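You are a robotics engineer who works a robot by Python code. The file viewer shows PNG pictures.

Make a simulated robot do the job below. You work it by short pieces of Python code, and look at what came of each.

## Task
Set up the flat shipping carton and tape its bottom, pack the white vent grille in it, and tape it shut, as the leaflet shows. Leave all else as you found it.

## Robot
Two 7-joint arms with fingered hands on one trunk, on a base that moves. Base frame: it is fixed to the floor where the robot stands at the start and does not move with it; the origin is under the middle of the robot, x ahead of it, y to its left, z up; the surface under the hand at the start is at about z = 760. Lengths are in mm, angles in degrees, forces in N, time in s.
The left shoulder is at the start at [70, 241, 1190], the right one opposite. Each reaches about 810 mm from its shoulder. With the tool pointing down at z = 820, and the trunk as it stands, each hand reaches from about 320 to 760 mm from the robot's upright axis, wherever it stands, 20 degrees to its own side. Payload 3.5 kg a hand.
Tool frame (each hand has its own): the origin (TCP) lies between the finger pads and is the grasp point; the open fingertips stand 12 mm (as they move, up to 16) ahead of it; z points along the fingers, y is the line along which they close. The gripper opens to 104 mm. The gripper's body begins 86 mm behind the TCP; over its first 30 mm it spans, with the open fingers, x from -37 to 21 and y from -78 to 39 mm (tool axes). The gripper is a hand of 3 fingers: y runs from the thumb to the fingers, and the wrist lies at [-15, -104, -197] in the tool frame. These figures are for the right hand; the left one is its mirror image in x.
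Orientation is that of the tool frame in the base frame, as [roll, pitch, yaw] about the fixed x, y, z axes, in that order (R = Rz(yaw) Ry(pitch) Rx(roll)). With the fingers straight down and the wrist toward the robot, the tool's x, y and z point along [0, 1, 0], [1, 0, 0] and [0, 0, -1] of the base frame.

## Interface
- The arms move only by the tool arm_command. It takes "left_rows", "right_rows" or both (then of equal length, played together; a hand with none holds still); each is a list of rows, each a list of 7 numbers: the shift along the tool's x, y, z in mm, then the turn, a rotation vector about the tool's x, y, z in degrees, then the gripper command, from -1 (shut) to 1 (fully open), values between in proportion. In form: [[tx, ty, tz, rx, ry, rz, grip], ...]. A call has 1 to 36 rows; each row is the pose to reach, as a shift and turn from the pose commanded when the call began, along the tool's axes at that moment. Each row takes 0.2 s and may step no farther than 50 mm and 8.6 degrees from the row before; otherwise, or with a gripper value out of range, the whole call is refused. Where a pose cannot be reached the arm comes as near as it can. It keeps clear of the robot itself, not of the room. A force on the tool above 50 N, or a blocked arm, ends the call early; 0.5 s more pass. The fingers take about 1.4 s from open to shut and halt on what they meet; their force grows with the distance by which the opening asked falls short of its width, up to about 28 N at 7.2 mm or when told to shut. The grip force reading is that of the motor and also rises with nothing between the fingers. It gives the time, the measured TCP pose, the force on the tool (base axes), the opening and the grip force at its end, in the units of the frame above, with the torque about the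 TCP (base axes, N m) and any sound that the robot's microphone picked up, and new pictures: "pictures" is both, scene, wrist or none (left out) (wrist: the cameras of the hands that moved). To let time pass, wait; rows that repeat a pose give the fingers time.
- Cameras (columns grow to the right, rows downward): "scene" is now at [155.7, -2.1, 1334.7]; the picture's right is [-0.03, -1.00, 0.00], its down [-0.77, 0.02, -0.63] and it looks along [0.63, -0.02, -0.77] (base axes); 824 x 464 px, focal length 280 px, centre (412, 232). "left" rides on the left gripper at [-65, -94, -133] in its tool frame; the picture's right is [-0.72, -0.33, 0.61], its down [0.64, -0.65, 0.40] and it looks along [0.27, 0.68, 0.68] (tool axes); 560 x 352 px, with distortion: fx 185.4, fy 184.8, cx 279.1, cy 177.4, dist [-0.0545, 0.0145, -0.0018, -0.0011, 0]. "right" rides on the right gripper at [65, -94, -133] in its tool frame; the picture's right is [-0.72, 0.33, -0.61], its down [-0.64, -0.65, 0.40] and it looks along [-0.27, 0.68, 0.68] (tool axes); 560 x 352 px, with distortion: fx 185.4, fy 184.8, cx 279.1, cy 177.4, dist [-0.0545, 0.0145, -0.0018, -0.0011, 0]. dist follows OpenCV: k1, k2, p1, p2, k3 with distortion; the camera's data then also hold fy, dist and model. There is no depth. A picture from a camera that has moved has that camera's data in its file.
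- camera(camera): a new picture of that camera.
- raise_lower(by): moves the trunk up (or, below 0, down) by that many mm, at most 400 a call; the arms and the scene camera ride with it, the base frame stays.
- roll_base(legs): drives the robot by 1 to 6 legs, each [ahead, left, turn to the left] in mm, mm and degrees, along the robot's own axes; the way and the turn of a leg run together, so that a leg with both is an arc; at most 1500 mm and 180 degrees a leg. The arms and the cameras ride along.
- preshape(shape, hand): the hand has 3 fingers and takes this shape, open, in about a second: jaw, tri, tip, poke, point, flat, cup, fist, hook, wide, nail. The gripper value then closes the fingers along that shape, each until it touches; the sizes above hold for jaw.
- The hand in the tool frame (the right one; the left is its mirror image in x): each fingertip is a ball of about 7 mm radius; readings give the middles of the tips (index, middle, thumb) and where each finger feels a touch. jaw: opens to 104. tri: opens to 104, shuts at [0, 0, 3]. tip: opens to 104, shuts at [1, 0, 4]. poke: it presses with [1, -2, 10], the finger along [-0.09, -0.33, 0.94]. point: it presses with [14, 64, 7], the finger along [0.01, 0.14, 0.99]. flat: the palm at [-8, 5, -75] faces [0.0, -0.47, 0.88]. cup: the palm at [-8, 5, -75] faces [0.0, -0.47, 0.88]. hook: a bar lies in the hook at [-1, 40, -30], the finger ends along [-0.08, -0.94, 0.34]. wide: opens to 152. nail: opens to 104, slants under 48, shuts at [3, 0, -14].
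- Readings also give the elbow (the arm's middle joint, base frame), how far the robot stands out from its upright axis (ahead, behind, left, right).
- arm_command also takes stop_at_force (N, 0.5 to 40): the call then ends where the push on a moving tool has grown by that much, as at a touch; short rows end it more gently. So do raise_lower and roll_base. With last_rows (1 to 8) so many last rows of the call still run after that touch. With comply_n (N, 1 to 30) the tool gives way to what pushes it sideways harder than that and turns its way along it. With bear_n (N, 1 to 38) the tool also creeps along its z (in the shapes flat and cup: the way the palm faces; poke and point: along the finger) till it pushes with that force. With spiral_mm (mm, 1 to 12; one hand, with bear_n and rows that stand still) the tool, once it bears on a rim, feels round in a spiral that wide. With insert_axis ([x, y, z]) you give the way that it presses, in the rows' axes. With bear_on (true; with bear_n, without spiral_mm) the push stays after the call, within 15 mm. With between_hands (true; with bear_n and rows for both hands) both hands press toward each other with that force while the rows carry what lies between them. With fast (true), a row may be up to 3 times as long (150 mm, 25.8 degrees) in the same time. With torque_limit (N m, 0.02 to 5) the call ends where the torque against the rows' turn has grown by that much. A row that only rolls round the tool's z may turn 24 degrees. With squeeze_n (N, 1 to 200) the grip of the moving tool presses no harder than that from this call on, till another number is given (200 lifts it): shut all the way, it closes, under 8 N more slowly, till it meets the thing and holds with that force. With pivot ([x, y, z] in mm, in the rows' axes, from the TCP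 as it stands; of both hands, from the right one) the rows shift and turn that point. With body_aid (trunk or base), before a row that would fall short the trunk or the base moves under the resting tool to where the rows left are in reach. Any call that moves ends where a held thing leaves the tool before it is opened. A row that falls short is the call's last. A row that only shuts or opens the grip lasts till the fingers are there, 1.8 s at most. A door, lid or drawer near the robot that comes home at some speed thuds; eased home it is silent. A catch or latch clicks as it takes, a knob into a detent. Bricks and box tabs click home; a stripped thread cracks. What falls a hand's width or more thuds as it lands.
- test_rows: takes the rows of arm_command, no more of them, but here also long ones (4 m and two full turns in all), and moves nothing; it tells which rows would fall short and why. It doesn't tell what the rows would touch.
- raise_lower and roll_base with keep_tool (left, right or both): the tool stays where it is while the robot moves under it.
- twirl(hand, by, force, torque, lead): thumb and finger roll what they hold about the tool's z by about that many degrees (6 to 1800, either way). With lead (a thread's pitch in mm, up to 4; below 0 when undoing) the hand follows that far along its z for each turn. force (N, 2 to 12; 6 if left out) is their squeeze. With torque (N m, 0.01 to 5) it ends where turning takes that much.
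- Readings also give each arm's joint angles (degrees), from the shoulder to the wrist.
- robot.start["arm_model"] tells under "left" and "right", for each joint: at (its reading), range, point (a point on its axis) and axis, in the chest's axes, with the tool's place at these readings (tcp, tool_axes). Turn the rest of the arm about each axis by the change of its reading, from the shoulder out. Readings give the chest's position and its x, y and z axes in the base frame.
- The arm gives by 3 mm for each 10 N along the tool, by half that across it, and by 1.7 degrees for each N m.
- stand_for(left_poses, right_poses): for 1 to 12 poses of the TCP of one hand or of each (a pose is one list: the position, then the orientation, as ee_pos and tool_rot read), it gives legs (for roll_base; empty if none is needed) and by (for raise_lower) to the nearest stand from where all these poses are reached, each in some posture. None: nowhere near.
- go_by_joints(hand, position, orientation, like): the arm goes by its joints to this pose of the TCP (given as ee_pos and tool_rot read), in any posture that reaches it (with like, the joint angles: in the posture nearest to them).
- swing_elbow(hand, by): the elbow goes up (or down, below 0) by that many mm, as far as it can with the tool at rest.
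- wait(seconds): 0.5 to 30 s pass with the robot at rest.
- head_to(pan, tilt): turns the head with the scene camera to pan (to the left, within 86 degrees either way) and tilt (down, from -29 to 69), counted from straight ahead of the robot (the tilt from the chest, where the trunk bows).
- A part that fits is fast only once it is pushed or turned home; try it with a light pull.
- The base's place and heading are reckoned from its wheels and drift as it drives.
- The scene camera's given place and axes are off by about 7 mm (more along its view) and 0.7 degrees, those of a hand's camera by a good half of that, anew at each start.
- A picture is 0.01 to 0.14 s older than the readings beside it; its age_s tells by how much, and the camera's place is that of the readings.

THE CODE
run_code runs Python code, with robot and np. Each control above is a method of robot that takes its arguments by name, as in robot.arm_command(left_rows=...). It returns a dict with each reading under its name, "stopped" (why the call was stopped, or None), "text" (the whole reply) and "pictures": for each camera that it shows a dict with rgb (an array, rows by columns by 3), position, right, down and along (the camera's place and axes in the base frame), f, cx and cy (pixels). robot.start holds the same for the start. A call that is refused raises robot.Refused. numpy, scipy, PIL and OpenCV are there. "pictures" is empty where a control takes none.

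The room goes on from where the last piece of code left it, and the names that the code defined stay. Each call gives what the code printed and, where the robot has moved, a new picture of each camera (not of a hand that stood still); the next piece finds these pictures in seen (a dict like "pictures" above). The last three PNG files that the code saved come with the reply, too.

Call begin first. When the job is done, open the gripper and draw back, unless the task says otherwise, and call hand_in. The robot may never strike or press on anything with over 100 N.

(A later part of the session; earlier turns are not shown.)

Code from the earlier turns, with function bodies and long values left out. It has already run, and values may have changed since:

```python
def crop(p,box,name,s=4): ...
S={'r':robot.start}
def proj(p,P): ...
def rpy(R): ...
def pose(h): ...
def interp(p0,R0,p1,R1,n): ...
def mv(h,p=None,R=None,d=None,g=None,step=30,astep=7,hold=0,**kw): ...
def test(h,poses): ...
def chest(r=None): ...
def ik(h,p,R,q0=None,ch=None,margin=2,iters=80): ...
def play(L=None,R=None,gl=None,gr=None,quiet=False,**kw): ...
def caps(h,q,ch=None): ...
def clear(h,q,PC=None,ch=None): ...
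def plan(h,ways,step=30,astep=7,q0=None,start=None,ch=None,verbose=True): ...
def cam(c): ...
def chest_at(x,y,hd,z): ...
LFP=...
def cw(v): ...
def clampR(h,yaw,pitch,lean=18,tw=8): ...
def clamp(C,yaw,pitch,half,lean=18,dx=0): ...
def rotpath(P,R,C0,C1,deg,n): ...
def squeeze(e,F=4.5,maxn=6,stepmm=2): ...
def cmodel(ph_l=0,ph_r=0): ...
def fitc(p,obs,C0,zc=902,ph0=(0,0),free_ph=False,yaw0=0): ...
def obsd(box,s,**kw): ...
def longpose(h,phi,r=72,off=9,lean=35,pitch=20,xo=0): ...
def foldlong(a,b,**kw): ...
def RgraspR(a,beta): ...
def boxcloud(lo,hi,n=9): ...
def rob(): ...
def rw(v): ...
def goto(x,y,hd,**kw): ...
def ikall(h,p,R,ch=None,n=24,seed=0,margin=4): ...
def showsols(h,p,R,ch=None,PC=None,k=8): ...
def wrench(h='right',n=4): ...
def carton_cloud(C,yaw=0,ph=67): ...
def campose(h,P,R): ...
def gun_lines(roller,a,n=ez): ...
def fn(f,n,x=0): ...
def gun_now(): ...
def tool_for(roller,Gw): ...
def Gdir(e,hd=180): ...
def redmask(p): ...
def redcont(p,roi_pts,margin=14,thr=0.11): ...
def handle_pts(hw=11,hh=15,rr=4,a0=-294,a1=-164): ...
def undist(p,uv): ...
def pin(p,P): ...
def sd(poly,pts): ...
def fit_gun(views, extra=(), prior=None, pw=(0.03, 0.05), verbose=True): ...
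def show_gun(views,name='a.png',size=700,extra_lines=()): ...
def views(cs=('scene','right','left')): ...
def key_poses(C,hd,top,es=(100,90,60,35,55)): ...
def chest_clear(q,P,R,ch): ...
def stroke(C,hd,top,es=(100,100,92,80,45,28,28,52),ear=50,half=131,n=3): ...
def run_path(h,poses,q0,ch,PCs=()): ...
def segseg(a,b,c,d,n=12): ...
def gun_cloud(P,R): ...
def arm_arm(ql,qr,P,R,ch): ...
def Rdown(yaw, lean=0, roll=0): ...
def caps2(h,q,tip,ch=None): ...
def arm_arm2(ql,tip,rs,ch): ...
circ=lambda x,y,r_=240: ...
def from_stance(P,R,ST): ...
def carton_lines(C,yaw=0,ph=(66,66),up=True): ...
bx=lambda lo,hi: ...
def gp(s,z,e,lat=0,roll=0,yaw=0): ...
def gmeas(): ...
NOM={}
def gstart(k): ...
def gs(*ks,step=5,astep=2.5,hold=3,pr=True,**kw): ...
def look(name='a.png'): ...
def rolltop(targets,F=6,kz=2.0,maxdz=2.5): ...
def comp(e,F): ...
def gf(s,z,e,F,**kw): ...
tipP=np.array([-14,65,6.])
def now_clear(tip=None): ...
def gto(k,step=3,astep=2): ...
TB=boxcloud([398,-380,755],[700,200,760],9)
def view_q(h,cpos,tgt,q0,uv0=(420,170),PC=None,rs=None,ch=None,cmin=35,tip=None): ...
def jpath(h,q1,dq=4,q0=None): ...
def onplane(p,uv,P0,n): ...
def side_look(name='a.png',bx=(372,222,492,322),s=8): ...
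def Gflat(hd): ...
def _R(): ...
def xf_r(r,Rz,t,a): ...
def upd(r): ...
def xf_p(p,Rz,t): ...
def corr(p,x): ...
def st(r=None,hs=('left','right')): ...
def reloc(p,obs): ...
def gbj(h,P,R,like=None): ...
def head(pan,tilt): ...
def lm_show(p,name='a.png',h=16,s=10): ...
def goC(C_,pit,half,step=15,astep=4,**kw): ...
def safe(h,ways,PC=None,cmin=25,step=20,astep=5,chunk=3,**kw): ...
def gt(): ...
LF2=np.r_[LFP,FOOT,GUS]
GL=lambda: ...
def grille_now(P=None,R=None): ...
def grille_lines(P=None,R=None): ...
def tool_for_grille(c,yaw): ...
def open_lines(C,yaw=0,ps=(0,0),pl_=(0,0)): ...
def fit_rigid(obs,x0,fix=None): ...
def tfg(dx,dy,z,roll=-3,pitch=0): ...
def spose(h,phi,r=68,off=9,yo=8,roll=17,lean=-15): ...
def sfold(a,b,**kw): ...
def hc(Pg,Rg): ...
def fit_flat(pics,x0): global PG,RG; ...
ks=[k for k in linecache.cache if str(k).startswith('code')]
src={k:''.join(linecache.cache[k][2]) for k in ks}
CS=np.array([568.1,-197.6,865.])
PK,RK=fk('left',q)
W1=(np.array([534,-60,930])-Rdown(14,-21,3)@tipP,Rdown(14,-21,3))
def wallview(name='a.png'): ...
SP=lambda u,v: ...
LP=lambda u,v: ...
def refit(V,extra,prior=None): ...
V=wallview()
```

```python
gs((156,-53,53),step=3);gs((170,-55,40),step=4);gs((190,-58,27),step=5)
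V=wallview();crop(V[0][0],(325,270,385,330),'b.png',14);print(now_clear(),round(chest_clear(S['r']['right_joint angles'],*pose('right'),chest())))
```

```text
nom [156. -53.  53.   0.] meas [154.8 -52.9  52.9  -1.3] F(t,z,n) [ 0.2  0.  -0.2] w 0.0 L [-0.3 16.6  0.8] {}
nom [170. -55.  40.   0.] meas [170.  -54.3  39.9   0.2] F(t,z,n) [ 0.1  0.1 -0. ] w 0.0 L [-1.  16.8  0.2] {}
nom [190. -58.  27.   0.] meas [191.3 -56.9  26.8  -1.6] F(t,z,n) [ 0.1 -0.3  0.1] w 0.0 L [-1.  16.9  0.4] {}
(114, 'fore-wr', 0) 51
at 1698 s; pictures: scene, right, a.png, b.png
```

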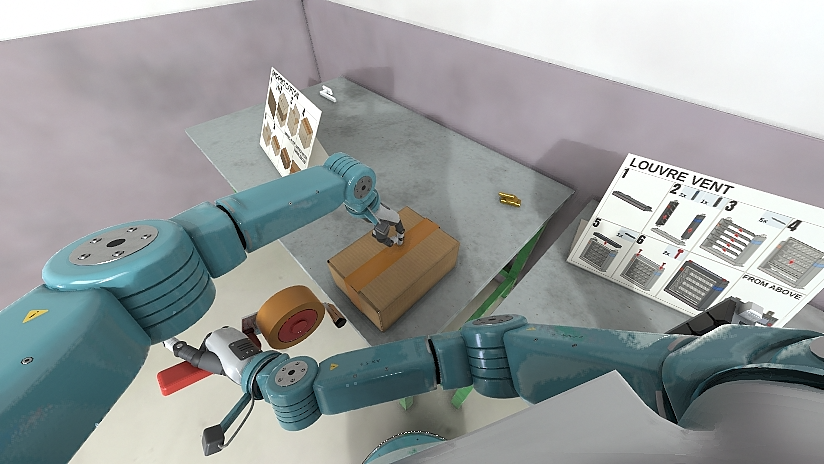

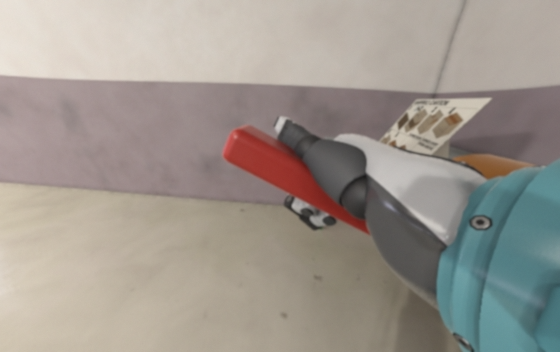

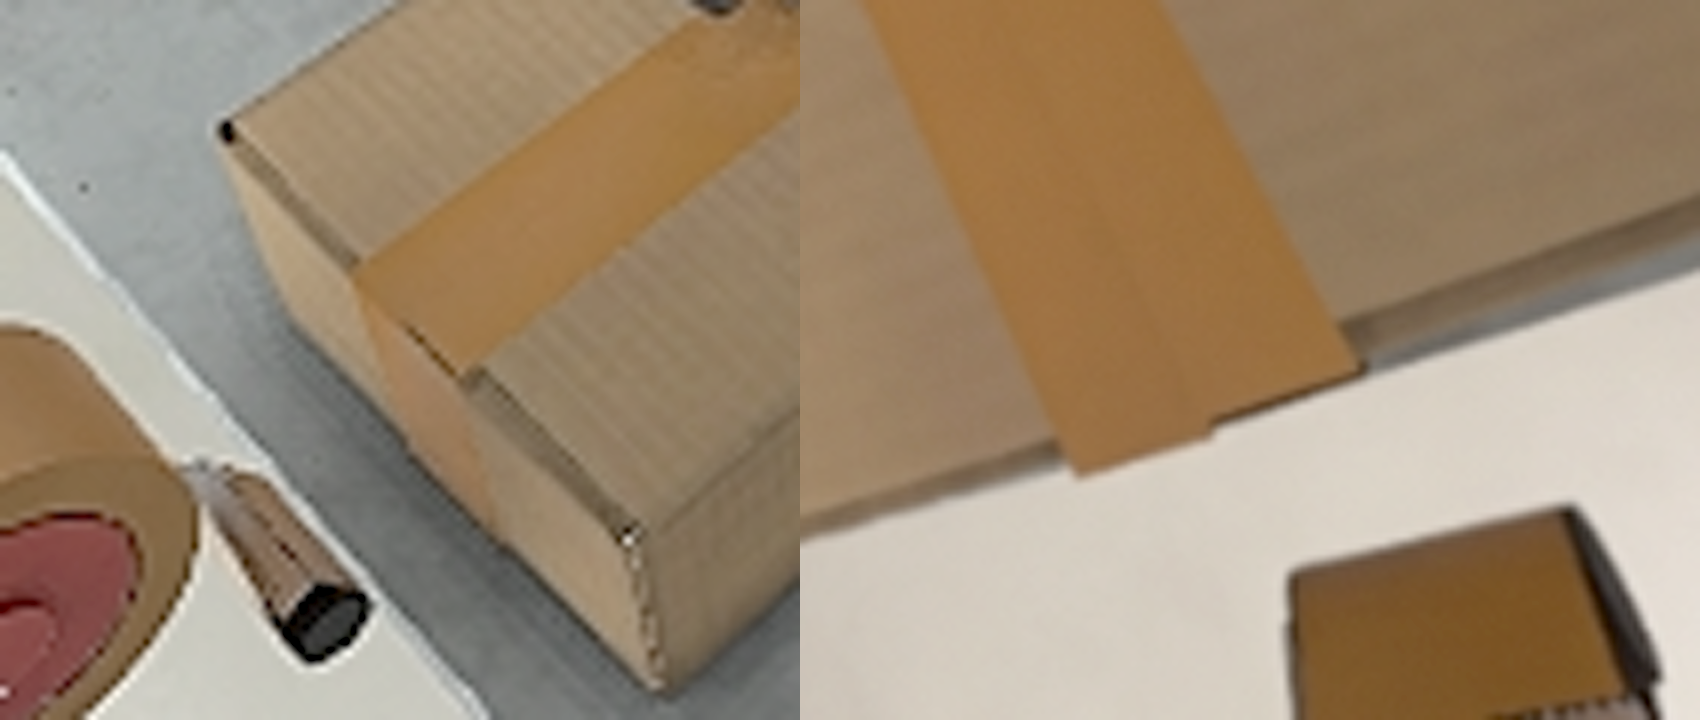

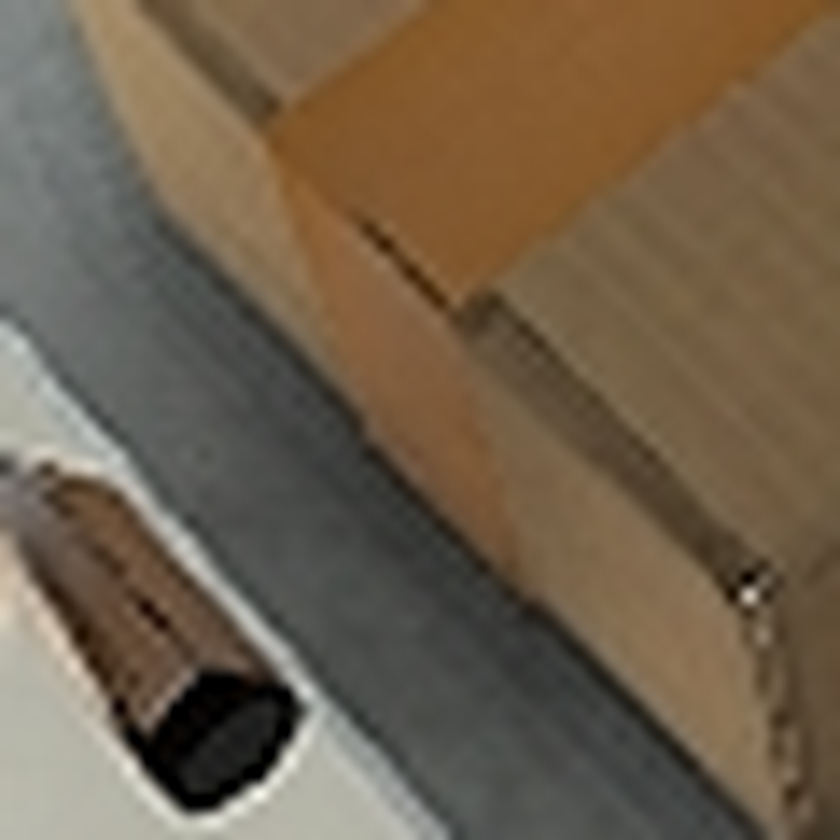

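```python
r=mv('left',d=[0,0,14],step=3,quiet=True);r=mv('left',d=[0,0,30],step=10,quiet=True)
r=mv('left',*W1,step=20,quiet=True);print(now_clear())
r=mv('left',PK+[0,0,40],RK,step=20,quiet=True);print(now_clear(),r['left_elbow'])
p=cam('scene');crop(p,(315,195,475,345),'a.png',7)
CT2=boxcloud([436,-292,760],[700,-104,868],9);PCv=np.r_[CT2,TB,LFP]
rs=[(0,caps('right',S['r']['right_joint angles']),gun_cloud(*pose('right')))]
```

```text
OFF left [-5.  -0.4 -8.3] 2.6
L [527.6, -184.3, 898.5] [-157.8, -1.5, 100.09] F [0.61, -0.94, -0.6] T [-0.02, 0.02, 0.02] w 95.8 gf 0.0 q [81, -9, -95, 47, 79, -64, 3] touch None
(158, 'fore-wr', 0)
(182, 'cam-gun', 0) [83.9, -173.0, 1225.3]
at 1706 s; pictures: scene, left, a.png
```

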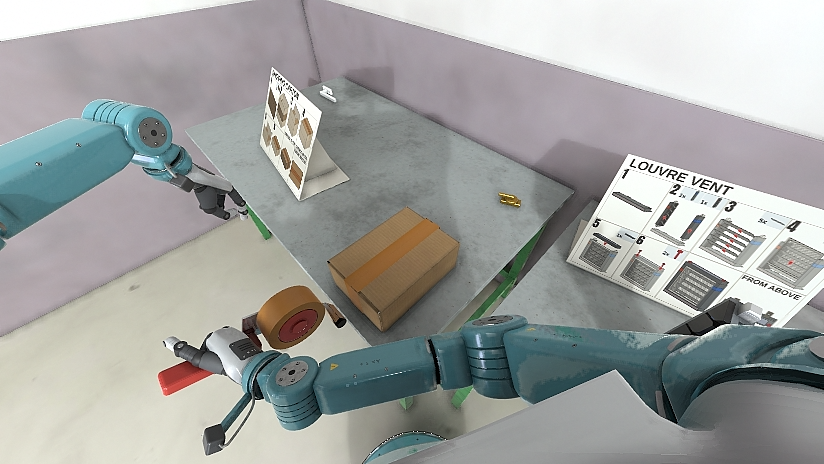

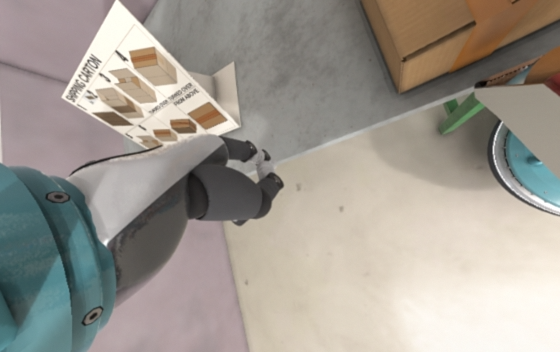

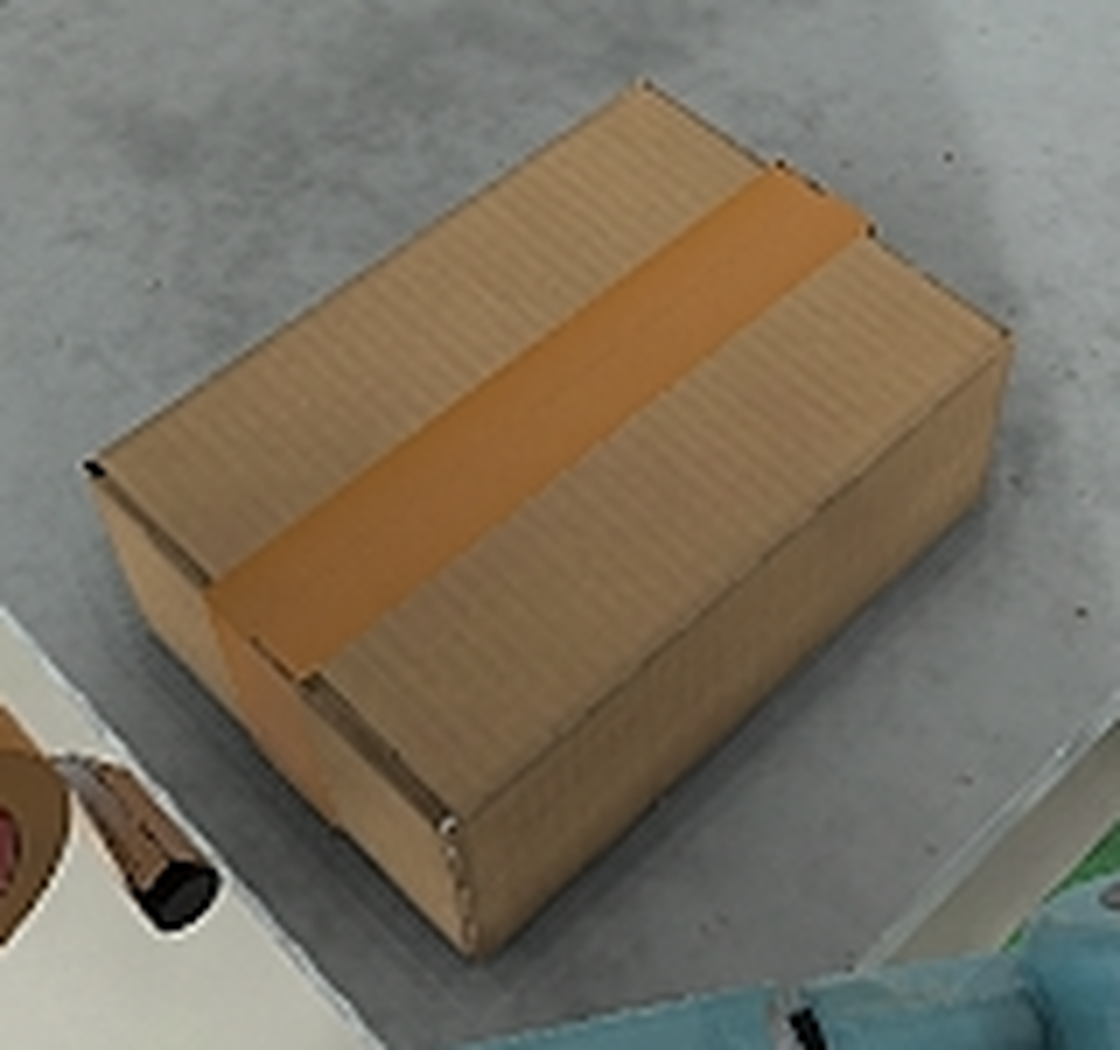

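```python
r=mv('left',d=[-40,40,0],step=25,quiet=True)
r=goto(-120,-600,65);hd=r['robot x, y, heading'][2]
Pc,Rcar=tool_for(rw([470,-60,900]),Gdir(88,hd+122))
pl=plan('right',[(Pc,Rcar)],step=20,astep=5);print(test('right',pl))
q=S['r']['right_joint angles'];w=(999,)
for P,R in pl:
    q,e=ik('right',P,R,q);w=min(w,arm_arm2(S['r']['left_joint angles'],tipP,[(0,caps('right',q),gun_cloud(P,R))],chest()),(round(chest_clear(q,P,R,chest())),'chest'))
print(w)
p=head(-30,40);uv=proj(p,CS+[-130,0,-50])[0].astype(int);crop(p,(uv[0]-45,uv[1]-45,uv[0]+45,uv[1]+35),'a.png',12)
```

```text
base [-102.2, -606.5, 65.29] None chest [-92.7, -578.6, 1260.0]
  [ 111. -177. 1134.] q [ 44.  43. -59. 108.  11.   8. 145.] err 0.0 leaflet (589, 'palm')
every row is in reach
right fingertips at the last pose, as now bent (base frame): [[166.0, -227.0, 1128.0], [167.0, -226.0, 1111.0], [194.0, -166.0, 1168.0]]
(61, 'chest')
at 1711 s; pictures: scene, right, left, a.png
```

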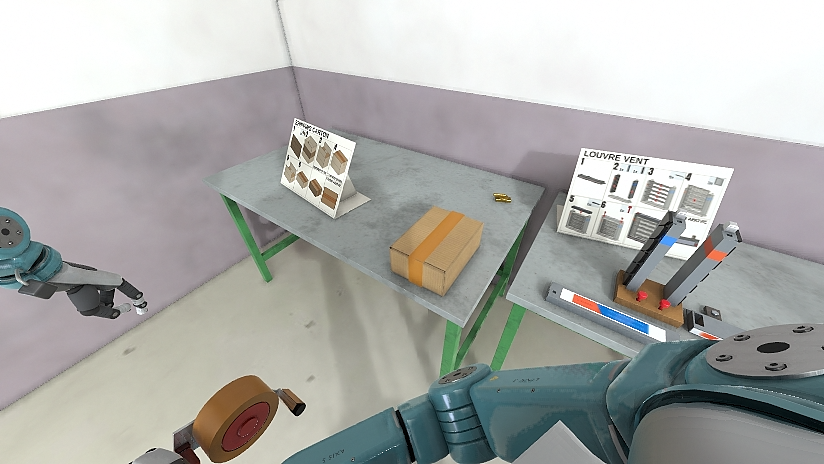

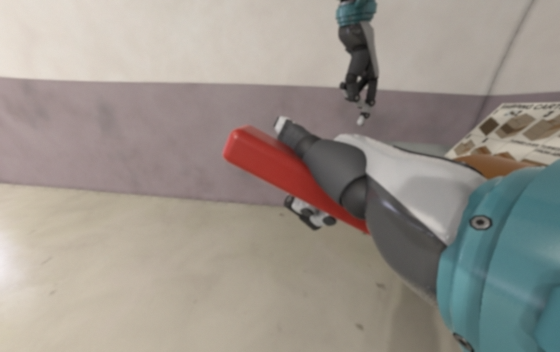

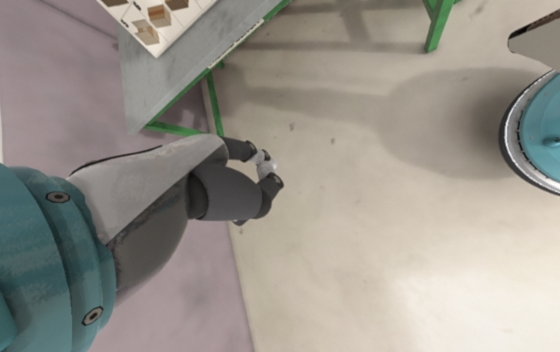

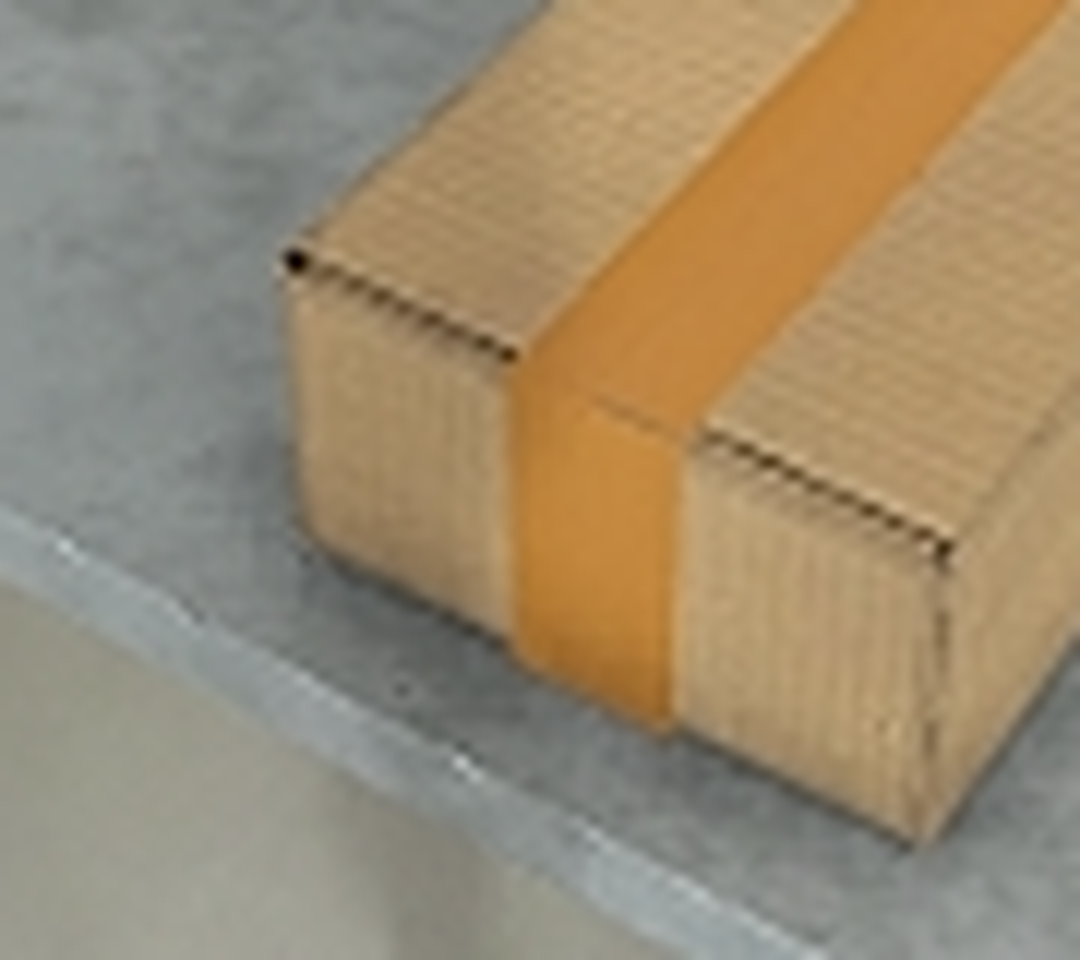

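```python
r=play(R=pl)
idx=[i for i,k in enumerate(ks) if 'RgraspR' in src[k]];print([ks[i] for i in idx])
out=''
for i in range(idx[0]-1,idx[0]+13): out+='##### '+ks[i]+src[ks[i]][:1100]+'\n'
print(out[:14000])
```

```text
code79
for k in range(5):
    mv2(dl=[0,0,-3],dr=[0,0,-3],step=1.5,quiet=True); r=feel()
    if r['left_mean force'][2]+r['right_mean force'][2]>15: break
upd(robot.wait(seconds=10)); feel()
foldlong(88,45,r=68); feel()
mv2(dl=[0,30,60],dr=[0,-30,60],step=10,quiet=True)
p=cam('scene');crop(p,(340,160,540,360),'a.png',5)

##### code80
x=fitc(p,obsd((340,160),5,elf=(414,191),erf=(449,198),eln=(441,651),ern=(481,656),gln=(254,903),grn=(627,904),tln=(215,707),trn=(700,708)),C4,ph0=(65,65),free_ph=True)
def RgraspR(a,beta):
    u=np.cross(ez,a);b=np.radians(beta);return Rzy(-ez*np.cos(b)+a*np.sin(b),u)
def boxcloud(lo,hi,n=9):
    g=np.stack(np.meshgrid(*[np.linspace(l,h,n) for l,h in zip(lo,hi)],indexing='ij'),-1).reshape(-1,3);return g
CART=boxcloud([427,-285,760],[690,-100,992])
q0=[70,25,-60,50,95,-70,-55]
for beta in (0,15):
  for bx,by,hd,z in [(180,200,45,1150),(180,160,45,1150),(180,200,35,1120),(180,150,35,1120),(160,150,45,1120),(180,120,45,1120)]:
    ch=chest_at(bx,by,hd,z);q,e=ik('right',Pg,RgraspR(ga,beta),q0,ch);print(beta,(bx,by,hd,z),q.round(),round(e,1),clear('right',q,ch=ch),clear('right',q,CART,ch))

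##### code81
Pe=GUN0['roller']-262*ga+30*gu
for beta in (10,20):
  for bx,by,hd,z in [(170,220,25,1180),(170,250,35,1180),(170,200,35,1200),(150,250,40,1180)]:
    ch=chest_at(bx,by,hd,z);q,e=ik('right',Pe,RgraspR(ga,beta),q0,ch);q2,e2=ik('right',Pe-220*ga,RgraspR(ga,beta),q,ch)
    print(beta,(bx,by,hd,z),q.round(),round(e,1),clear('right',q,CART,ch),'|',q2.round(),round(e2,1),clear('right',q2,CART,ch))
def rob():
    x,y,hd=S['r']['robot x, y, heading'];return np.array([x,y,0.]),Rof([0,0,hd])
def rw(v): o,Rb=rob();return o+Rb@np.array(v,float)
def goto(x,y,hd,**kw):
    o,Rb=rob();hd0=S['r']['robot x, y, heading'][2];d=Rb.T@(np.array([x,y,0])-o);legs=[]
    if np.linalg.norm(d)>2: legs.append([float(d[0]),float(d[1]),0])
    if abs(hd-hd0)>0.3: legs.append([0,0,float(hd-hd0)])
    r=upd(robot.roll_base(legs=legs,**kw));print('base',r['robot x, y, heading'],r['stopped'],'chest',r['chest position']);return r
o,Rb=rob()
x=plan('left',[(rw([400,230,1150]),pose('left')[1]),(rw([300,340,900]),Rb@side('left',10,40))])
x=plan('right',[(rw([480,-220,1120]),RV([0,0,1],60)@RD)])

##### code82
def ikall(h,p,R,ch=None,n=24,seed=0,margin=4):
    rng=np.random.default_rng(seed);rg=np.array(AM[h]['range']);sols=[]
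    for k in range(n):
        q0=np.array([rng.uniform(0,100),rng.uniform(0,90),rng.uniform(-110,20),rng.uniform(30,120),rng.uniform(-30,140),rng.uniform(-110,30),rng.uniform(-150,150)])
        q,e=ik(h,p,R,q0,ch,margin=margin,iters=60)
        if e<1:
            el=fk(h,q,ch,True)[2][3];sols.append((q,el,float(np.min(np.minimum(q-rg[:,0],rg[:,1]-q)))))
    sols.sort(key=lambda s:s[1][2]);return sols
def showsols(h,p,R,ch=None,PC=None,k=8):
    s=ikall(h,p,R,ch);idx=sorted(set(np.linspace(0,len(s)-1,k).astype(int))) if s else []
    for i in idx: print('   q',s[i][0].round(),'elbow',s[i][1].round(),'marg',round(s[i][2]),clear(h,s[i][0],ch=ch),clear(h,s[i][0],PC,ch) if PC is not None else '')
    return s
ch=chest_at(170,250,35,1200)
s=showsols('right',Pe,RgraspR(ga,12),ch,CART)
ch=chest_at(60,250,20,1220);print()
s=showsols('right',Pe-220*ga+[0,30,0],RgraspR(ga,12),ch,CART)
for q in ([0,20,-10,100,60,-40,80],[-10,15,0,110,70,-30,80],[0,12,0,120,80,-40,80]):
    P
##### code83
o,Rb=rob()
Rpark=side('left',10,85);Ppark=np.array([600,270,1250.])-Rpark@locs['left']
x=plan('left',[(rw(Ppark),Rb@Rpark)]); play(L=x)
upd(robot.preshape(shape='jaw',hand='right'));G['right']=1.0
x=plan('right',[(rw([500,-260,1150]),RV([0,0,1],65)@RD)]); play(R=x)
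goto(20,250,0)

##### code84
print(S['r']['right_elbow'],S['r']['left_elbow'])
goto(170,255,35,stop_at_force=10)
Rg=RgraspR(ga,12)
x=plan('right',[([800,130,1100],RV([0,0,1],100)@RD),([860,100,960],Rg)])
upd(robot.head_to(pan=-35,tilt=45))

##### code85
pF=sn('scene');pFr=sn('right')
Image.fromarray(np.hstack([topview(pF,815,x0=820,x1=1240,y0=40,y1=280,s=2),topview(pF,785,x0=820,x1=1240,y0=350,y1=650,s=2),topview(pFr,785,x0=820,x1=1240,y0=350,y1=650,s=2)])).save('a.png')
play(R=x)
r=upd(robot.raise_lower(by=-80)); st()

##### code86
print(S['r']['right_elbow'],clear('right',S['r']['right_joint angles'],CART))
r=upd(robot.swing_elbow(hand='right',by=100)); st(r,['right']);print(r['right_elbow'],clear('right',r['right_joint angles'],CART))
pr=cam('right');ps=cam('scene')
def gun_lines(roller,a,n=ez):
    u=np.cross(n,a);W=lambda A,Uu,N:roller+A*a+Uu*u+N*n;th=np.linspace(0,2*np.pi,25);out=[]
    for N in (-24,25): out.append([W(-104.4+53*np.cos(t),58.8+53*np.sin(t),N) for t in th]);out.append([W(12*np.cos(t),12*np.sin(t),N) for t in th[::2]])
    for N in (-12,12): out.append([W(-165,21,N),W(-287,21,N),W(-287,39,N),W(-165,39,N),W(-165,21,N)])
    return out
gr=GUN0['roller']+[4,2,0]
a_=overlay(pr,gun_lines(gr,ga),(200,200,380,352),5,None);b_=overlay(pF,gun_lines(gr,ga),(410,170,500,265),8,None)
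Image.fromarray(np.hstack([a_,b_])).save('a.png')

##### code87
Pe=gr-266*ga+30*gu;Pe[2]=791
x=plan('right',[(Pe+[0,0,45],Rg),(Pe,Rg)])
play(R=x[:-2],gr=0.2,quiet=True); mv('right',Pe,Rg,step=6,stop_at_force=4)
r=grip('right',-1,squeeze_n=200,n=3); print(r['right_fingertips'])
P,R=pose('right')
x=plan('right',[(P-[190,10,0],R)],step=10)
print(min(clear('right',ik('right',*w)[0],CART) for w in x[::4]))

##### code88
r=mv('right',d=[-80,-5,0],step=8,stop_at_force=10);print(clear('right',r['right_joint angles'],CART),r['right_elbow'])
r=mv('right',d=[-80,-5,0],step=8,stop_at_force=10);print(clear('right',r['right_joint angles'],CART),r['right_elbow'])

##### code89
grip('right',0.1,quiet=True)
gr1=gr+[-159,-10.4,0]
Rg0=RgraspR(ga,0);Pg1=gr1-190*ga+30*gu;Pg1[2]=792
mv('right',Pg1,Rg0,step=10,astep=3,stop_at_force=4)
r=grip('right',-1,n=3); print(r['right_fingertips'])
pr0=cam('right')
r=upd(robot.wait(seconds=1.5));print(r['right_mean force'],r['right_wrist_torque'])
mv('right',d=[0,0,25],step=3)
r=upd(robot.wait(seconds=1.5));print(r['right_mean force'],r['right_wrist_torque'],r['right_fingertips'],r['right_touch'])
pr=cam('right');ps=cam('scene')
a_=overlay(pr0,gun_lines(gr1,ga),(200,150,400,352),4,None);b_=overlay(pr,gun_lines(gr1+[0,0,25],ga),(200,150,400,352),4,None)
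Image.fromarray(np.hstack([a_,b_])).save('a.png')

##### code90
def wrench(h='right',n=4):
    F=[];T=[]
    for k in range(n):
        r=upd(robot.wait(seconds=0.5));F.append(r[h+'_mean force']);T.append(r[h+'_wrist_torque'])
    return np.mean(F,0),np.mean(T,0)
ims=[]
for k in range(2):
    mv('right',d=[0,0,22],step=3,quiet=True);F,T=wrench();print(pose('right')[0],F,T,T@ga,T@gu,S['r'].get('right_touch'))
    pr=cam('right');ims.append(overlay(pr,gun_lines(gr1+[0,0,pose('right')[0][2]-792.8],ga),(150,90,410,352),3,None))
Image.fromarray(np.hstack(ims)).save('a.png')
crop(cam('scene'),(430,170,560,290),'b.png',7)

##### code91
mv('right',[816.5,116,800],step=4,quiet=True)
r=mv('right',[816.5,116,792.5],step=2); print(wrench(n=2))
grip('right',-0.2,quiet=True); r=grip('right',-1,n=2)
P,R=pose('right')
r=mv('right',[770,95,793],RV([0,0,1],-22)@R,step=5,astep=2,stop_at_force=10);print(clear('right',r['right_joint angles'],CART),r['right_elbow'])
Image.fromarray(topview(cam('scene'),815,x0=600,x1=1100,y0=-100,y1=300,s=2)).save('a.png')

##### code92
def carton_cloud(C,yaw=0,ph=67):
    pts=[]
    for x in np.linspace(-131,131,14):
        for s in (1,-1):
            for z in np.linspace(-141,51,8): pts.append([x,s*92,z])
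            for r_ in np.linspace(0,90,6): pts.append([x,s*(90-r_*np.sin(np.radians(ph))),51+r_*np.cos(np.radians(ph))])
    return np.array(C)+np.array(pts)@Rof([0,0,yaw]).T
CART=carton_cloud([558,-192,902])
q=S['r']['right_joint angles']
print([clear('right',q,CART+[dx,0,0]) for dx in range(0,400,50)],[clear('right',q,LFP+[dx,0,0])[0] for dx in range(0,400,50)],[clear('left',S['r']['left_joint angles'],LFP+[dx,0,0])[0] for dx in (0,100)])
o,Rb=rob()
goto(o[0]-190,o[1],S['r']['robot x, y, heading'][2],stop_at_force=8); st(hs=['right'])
at 1716 s; pictures: scene, right
```

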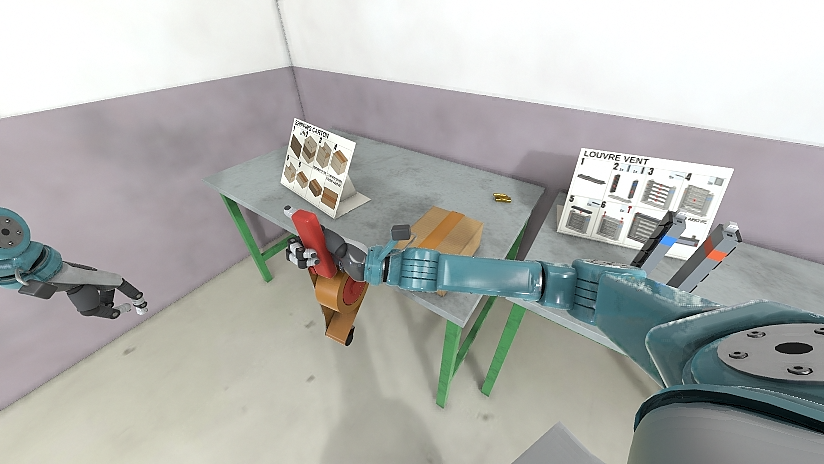

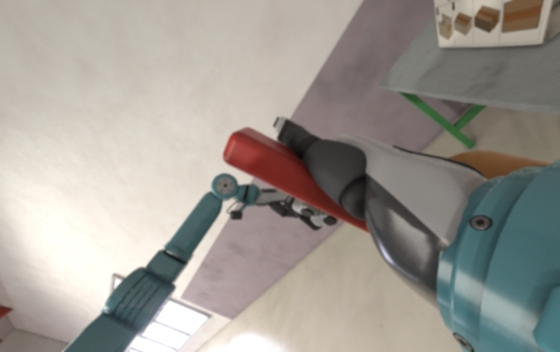

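```python
o,Rb=rob();hd=S['r']['robot x, y, heading'][2]
r=mv('left',o+Rb@[440,330,1090],Rdown(hd-20,0),step=25,astep=6);print(r['left_elbow'],now_clear())
r=goto(-220,-400,hd);r=goto(*rob()[0][:2],0);r=goto(-220,400,0)
p=head(-15,42);cv_=lm_show(p,'b.png')
V=views(('scene','right'));PG,RG=fit_gun(V);PG,RG=fit_gun(V);show_gun(V,'a.png',600);print(hc(PG,RG));st(None,['right'])
```

```text
L [-217.3, -70.9, 1086.9] [180.0, 0.1, 135.39] F [0.17, -0.58, 0.5] T [0.01, 0.03, -0.04] w 95.8 gf 0.0 q [88, 82, -78, 123, 78, -61, 24] touch None
[-541.4, -273.0, 1259.4] (338, 'fing-gun', 0)
base [-218.5, -406.1, 64.79] None chest [-205.6, -375.2, 1261.2]
base [-215.3, -404.3, -2.21] None chest [-186.7, -405.8, 1261.1]
base [-222.2, 395.5, -1.21] None chest [-187.7, 397.6, 1261.9]
gun shift(a,u,n) [ 1.8  1.3 -3.7] rot [-2.2 -1.   2.9] roller moved (gun axes) [ 3.  12.4  1.2] npts [196, 245]
gun shift(a,u,n) [ 0. -0.  0.] rot [-0. -0.  0.] roller moved (gun axes) [0. 0. 0.] npts [196, 245]
crop (328, 176) scale 3.896
crop (210, 2) scale 1.714
(array([  0. ,  -0.5, -65.5]), 'a at x=0', -219.8, 'axis', array([-0.95,  0.08, -0.31]), 'u', array([ 0.31,  0.45, -0.84]), 'n', array([ 0.07, -0.89, -0.45]))
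R [254.9, 371.1, 1131.7] [-15.0, -76.8, -69.51] F [0.7, 0.08, -4.1] T [0.39, 0.05, 0.03] w 0.0 gf 27.9 q [43, 43, -59, 108, 12, 7, 142] touch [[6.5, -12.8, -56.8], [-9.9, -9.8, -61.3], [20.0, -9.0, -76.5]]
at 1729 s; pictures: scene, right, left, b.png, a.png
```

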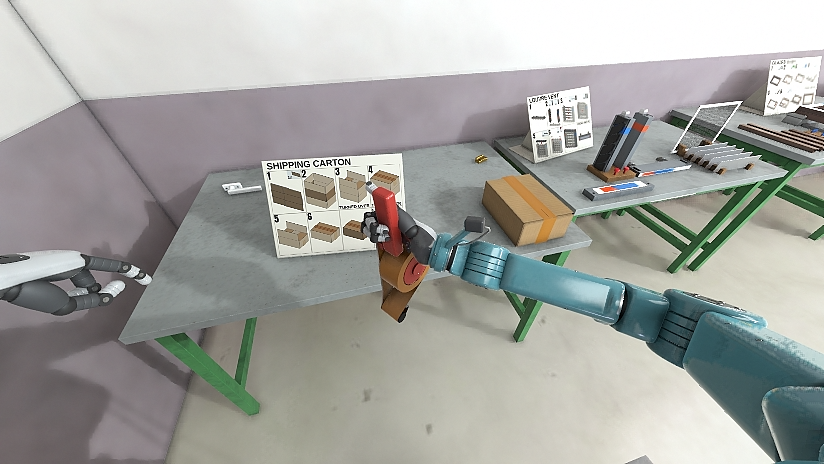

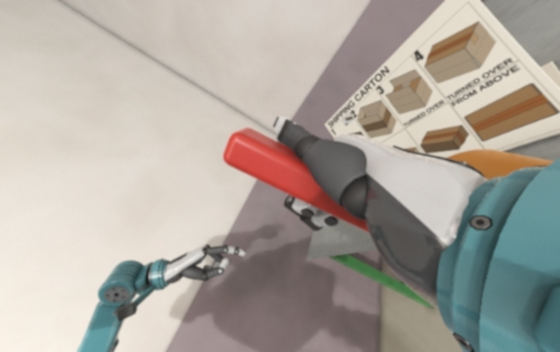

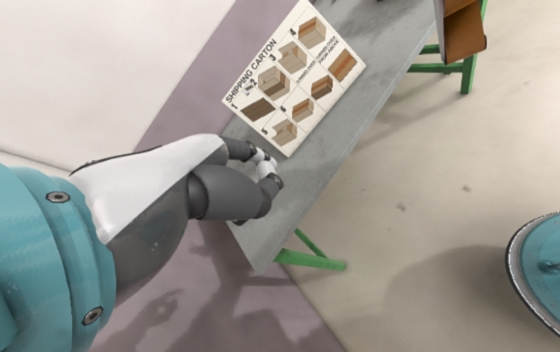

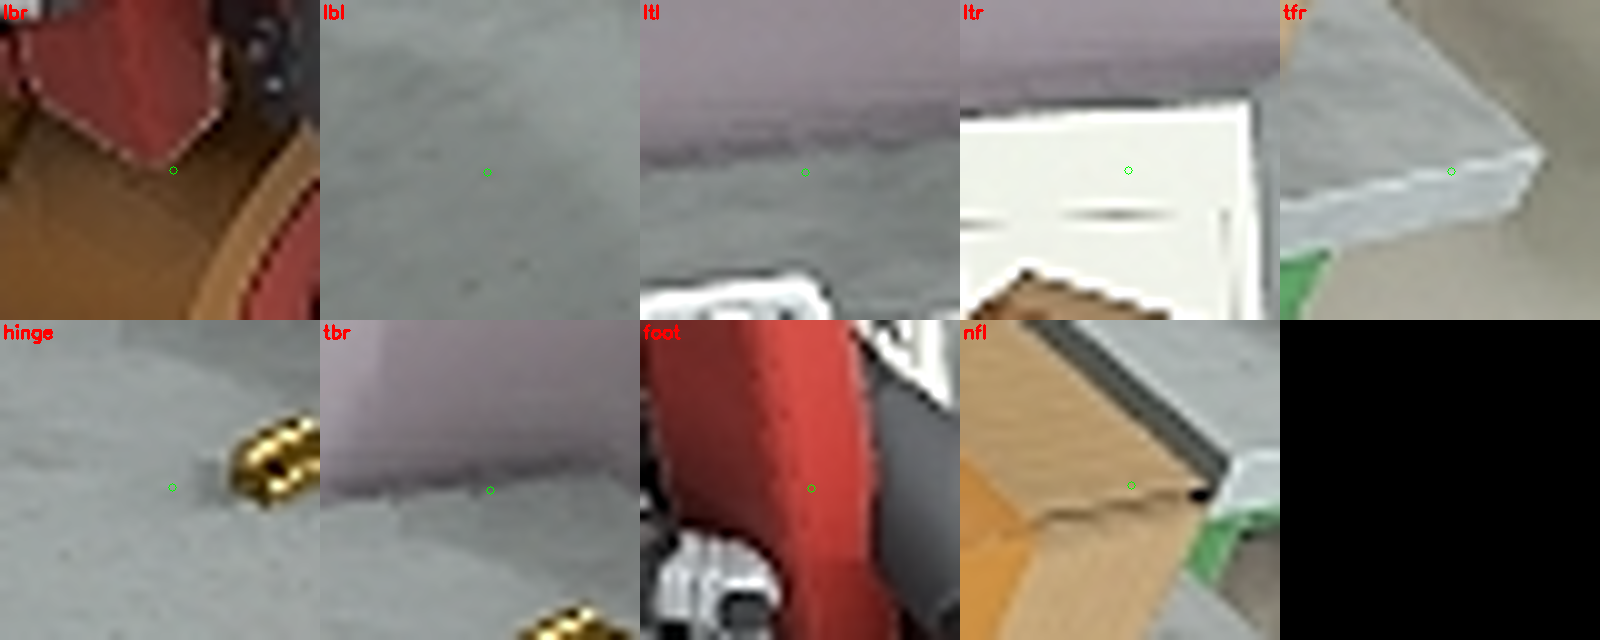

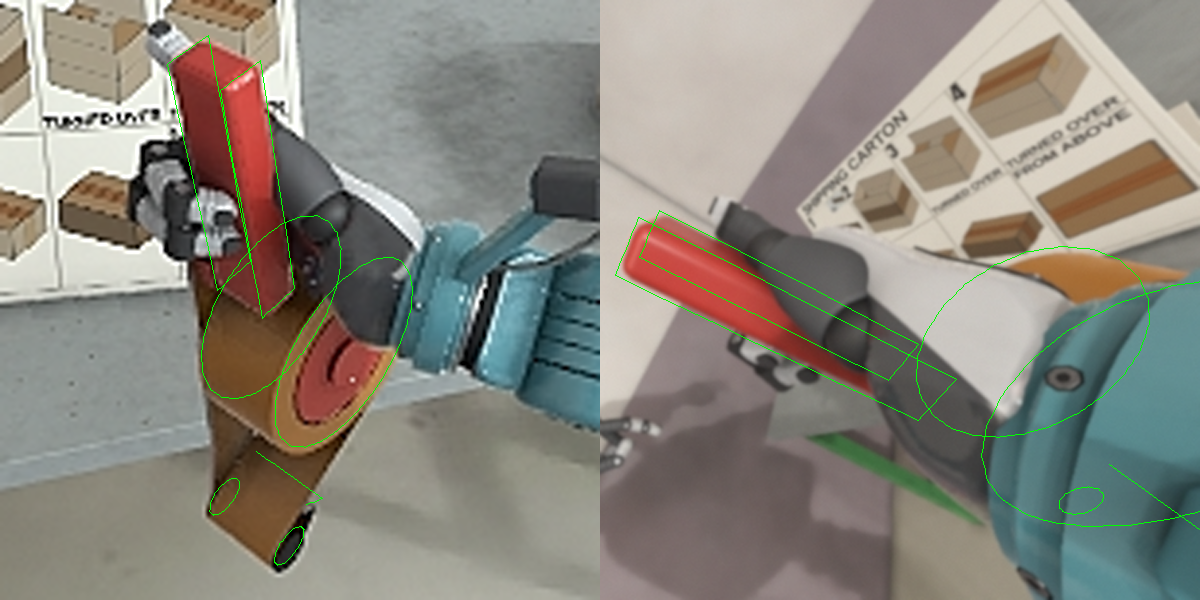

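```python
ob=cv_(ltr=(1248,103),tfr=(1545,152),hinge=(287,462),nfl=(1232,457));ob['ltl']=np.array([261.3,160.8]);ob['lbl']=np.array([278.5,257.8])
p=reloc(p,ob)
CT2=boxcloud([436,-292,760],[700,-104,868],9)
for ST,cz in (((-125,400,0),1230),((-100,380,0),1230),((-60,350,0),1230)):
    ch=chest_at(*ST,cz);o=np.array([ST[0],ST[1],0]);P0,R0=pose('right');o0,Rb0=rob();P0=o+Rb0.T@(P0-o0)+[0,0,cz-S['r']['chest position'][2]];R0=Rb0.T@R0
    wA=tool_for([450,60,860],Gdir(80,135));wB=tool_for([545,65,850],Gflat(-15));wC=tool_for([545,65,788],Gflat(-15))
    def gpath(a,b,n): return [(pp-RR@PG,RR) for pp,RR in interp(a[0]+a[1]@PG,a[1],b[0]+b[1]@PG,b[1],n)]
    path=gpath((P0,R0),wA,14)+gpath(wA,wB,24)+gpath(wB,wC,3);q=np.array([30,25,-30,108,95,-25,50.]);E=0;cl_=[]
    for P,R in path:
        q,e=ik('right',P,R,q,ch,iters=40);E=max(E,e);g=gun_cloud(P,R);cl_.append((clear('right',q,LF2,ch)[0],np.linalg.norm(g[:,None]-LF2[None],axis=2).min().round(),g[:,2].min().round()))
    print(ST,round(E,1),q.round(),np.min(cl_,0))
```

```text
drift [-22.77  16.99   2.81] res [ 1.8 -0.1 -0.8 -0.8  0.4 -0.1 -0.1  0.8  0.4 -0.2 -1.7  0.3]
base now [-264.1, 401.1, 1.6]
(-125, 400, 0) 0.0 [ 59.  20. -78.  51.  56. -93. -24.] [138.  56. 760.]
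(-100, 380, 0) 0.0 [ 57.  23. -78.  61.  56. -96. -17.] [138.  56. 760.]
(-60, 350, 0) 0.0 [ 54.  25. -79.  73.  56. -98.  -7.] [138.  56. 760.]
at 1729 s; pictures: none, as the robot has not moved
```

```python
r=goto(-100,380,0,stop_at_force=8);r=upd(robot.raise_lower(by=1230-r['chest position'][2]));st(r,['right'])
p=head(-20,45);cv_=lm_show(p,'b.png')
pa=gpath(pose('right'),wA,14);print(test('right',pa))
r=play(R=pa);print(r['right_elbow'])
pb=gpath(wA,wB,28);print(test('right',pb))
```

```text
base [-101.1, 382.4, -0.11] None chest [-67.6, 382.6, 1261.4]
R [377.1, 365.4, 1101.9] [-14.9, -76.7, -68.71] F [-0.02, 0.1, -4.1] T [0.34, 0.05, 0.01] w 0.0 gf 27.7 q [47, 45, -63, 110, 39, 8, 117] touch [[6.8, -13.1, -56.4], [-10.2, -9.2, -61.0], [19.6, -9.2, -76.2]]
every row is in reach
right fingertips at the last pose, as now bent (base frame): [[490.0, -18.0, 1090.0], [492.0, -20.0, 1072.0], [551.0, -5.0, 1134.0]]
R [424.4, 129.5, 1093.6] [-2.4, -80.9, -69.81] F [0.64, -0.2, -4.0] T [0.35, 0.19, 0.02] w 0.0 gf 27.8 q [74, 58, -91, 67, 16, 67, 157] touch [[6.7, -13.1, -56.1], [-10.1, -10.2, -60.7], [20.3, -9.3, -74.6]]
[126.6, -96.9, 1158.1]
every row is in reach
right fingertips at the last pose, as now bent (base frame): [[402.0, 62.0, 854.0], [419.0, 54.0, 854.0], [381.0, 108.0, 796.0]]
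at 1739 s; pictures: scene, right, left, b.png
```

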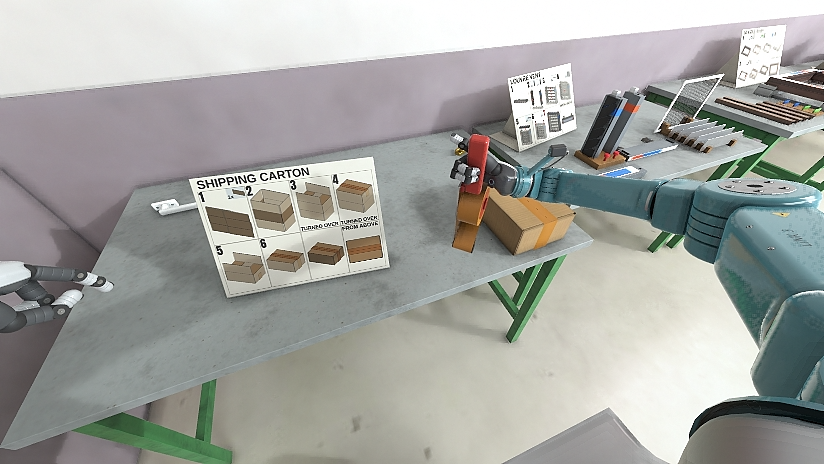

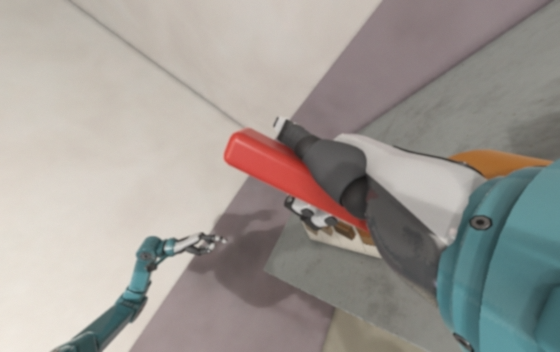

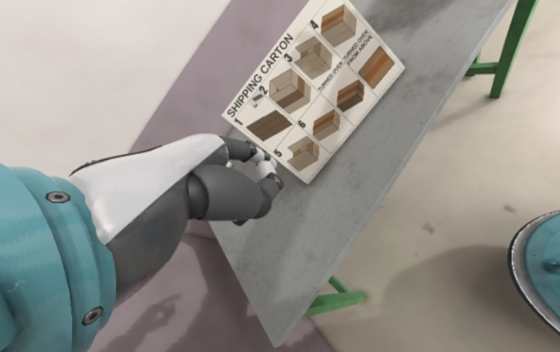

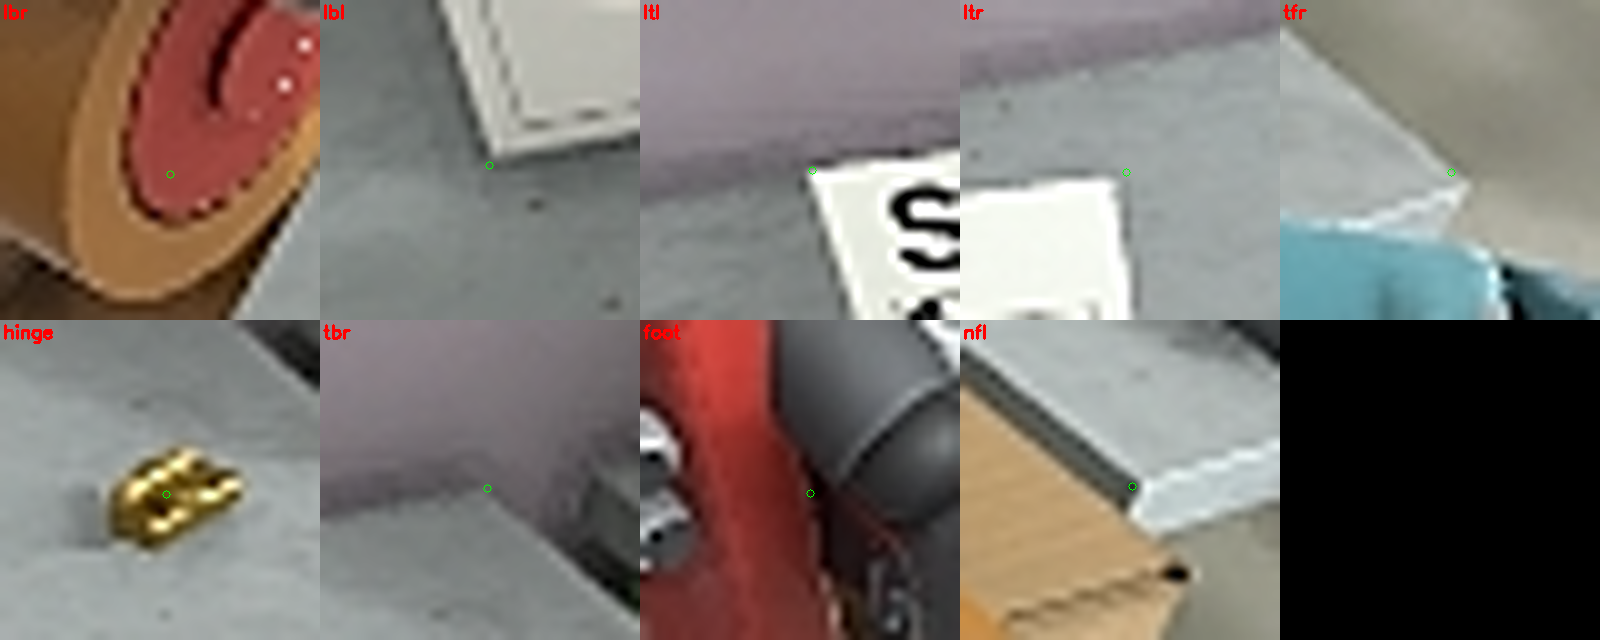

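```python
for i in range(0,28,7):
    r=play(R=pb[i:i+7],quiet=True);print(r['right_ee_pos'],np.round(r['right_joint angles']),r['right_force'],r['right_gripper_width'],r.get('right_touch'),r.get('heard'))
    if r['stopped'] or r['off']: break
p=head(-28,50)
V=views(('scene','right'));Pg,Rg=fit_gun(V);sv=(PG,RG);PG,RG=Pg,Rg;show_gun(V,'a.png',700);g,Gw=gun_now();print(g.round(),np.round(rpy(Gw),1))
```

```text
[392.8, 201.8, 1034.2] [  87.   48. -104.   66.   -8.   69.  160.] [0.92, -0.05, -3.8] 0.0 [[7.1, -13.0, -56.6], [-10.1, -10.1, -60.9], [19.6, -7.0, -75.1]] None
[351.9, 221.9, 959.6] [  94.   38. -115.   68.  -29.   69.  163.] [-0.53, -0.49, -4.5] 0.0 [[7.4, -13.0, -56.2], [-9.8, -9.7, -61.0], [20.6, -9.1, -76.0]] None
[313.4, 187.8, 877.0] [  98.   26. -129.   72.  -49.   67.  166.] [0.74, -0.18, -4.0] 0.0 [[6.4, -13.7, -55.8], [-9.6, -10.1, -60.7], [17.6, -11.1, -76.9]] None
[303.8, 104.7, 818.7] [  92.   20. -133.   74.  -79.   72.  173.] [0.15, -0.28, -4.2] 0.0 [[6.8, -12.4, -56.0], [-8.7, -9.6, -61.0], [17.5, -11.4, -77.6]] None
gun shift(a,u,n) [0.6 2.7 7.8] rot [-4.7  0.7  3.3] roller moved (gun axes) [ 2.  15.1  7. ] npts [77, 252]
crop (336, 173) scale 5.385
crop (210, 2) scale 2.0
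[547.  79. 856.] [ -4.2   0.8 -11.9]
at 1748 s; pictures: scene, right, a.png
```

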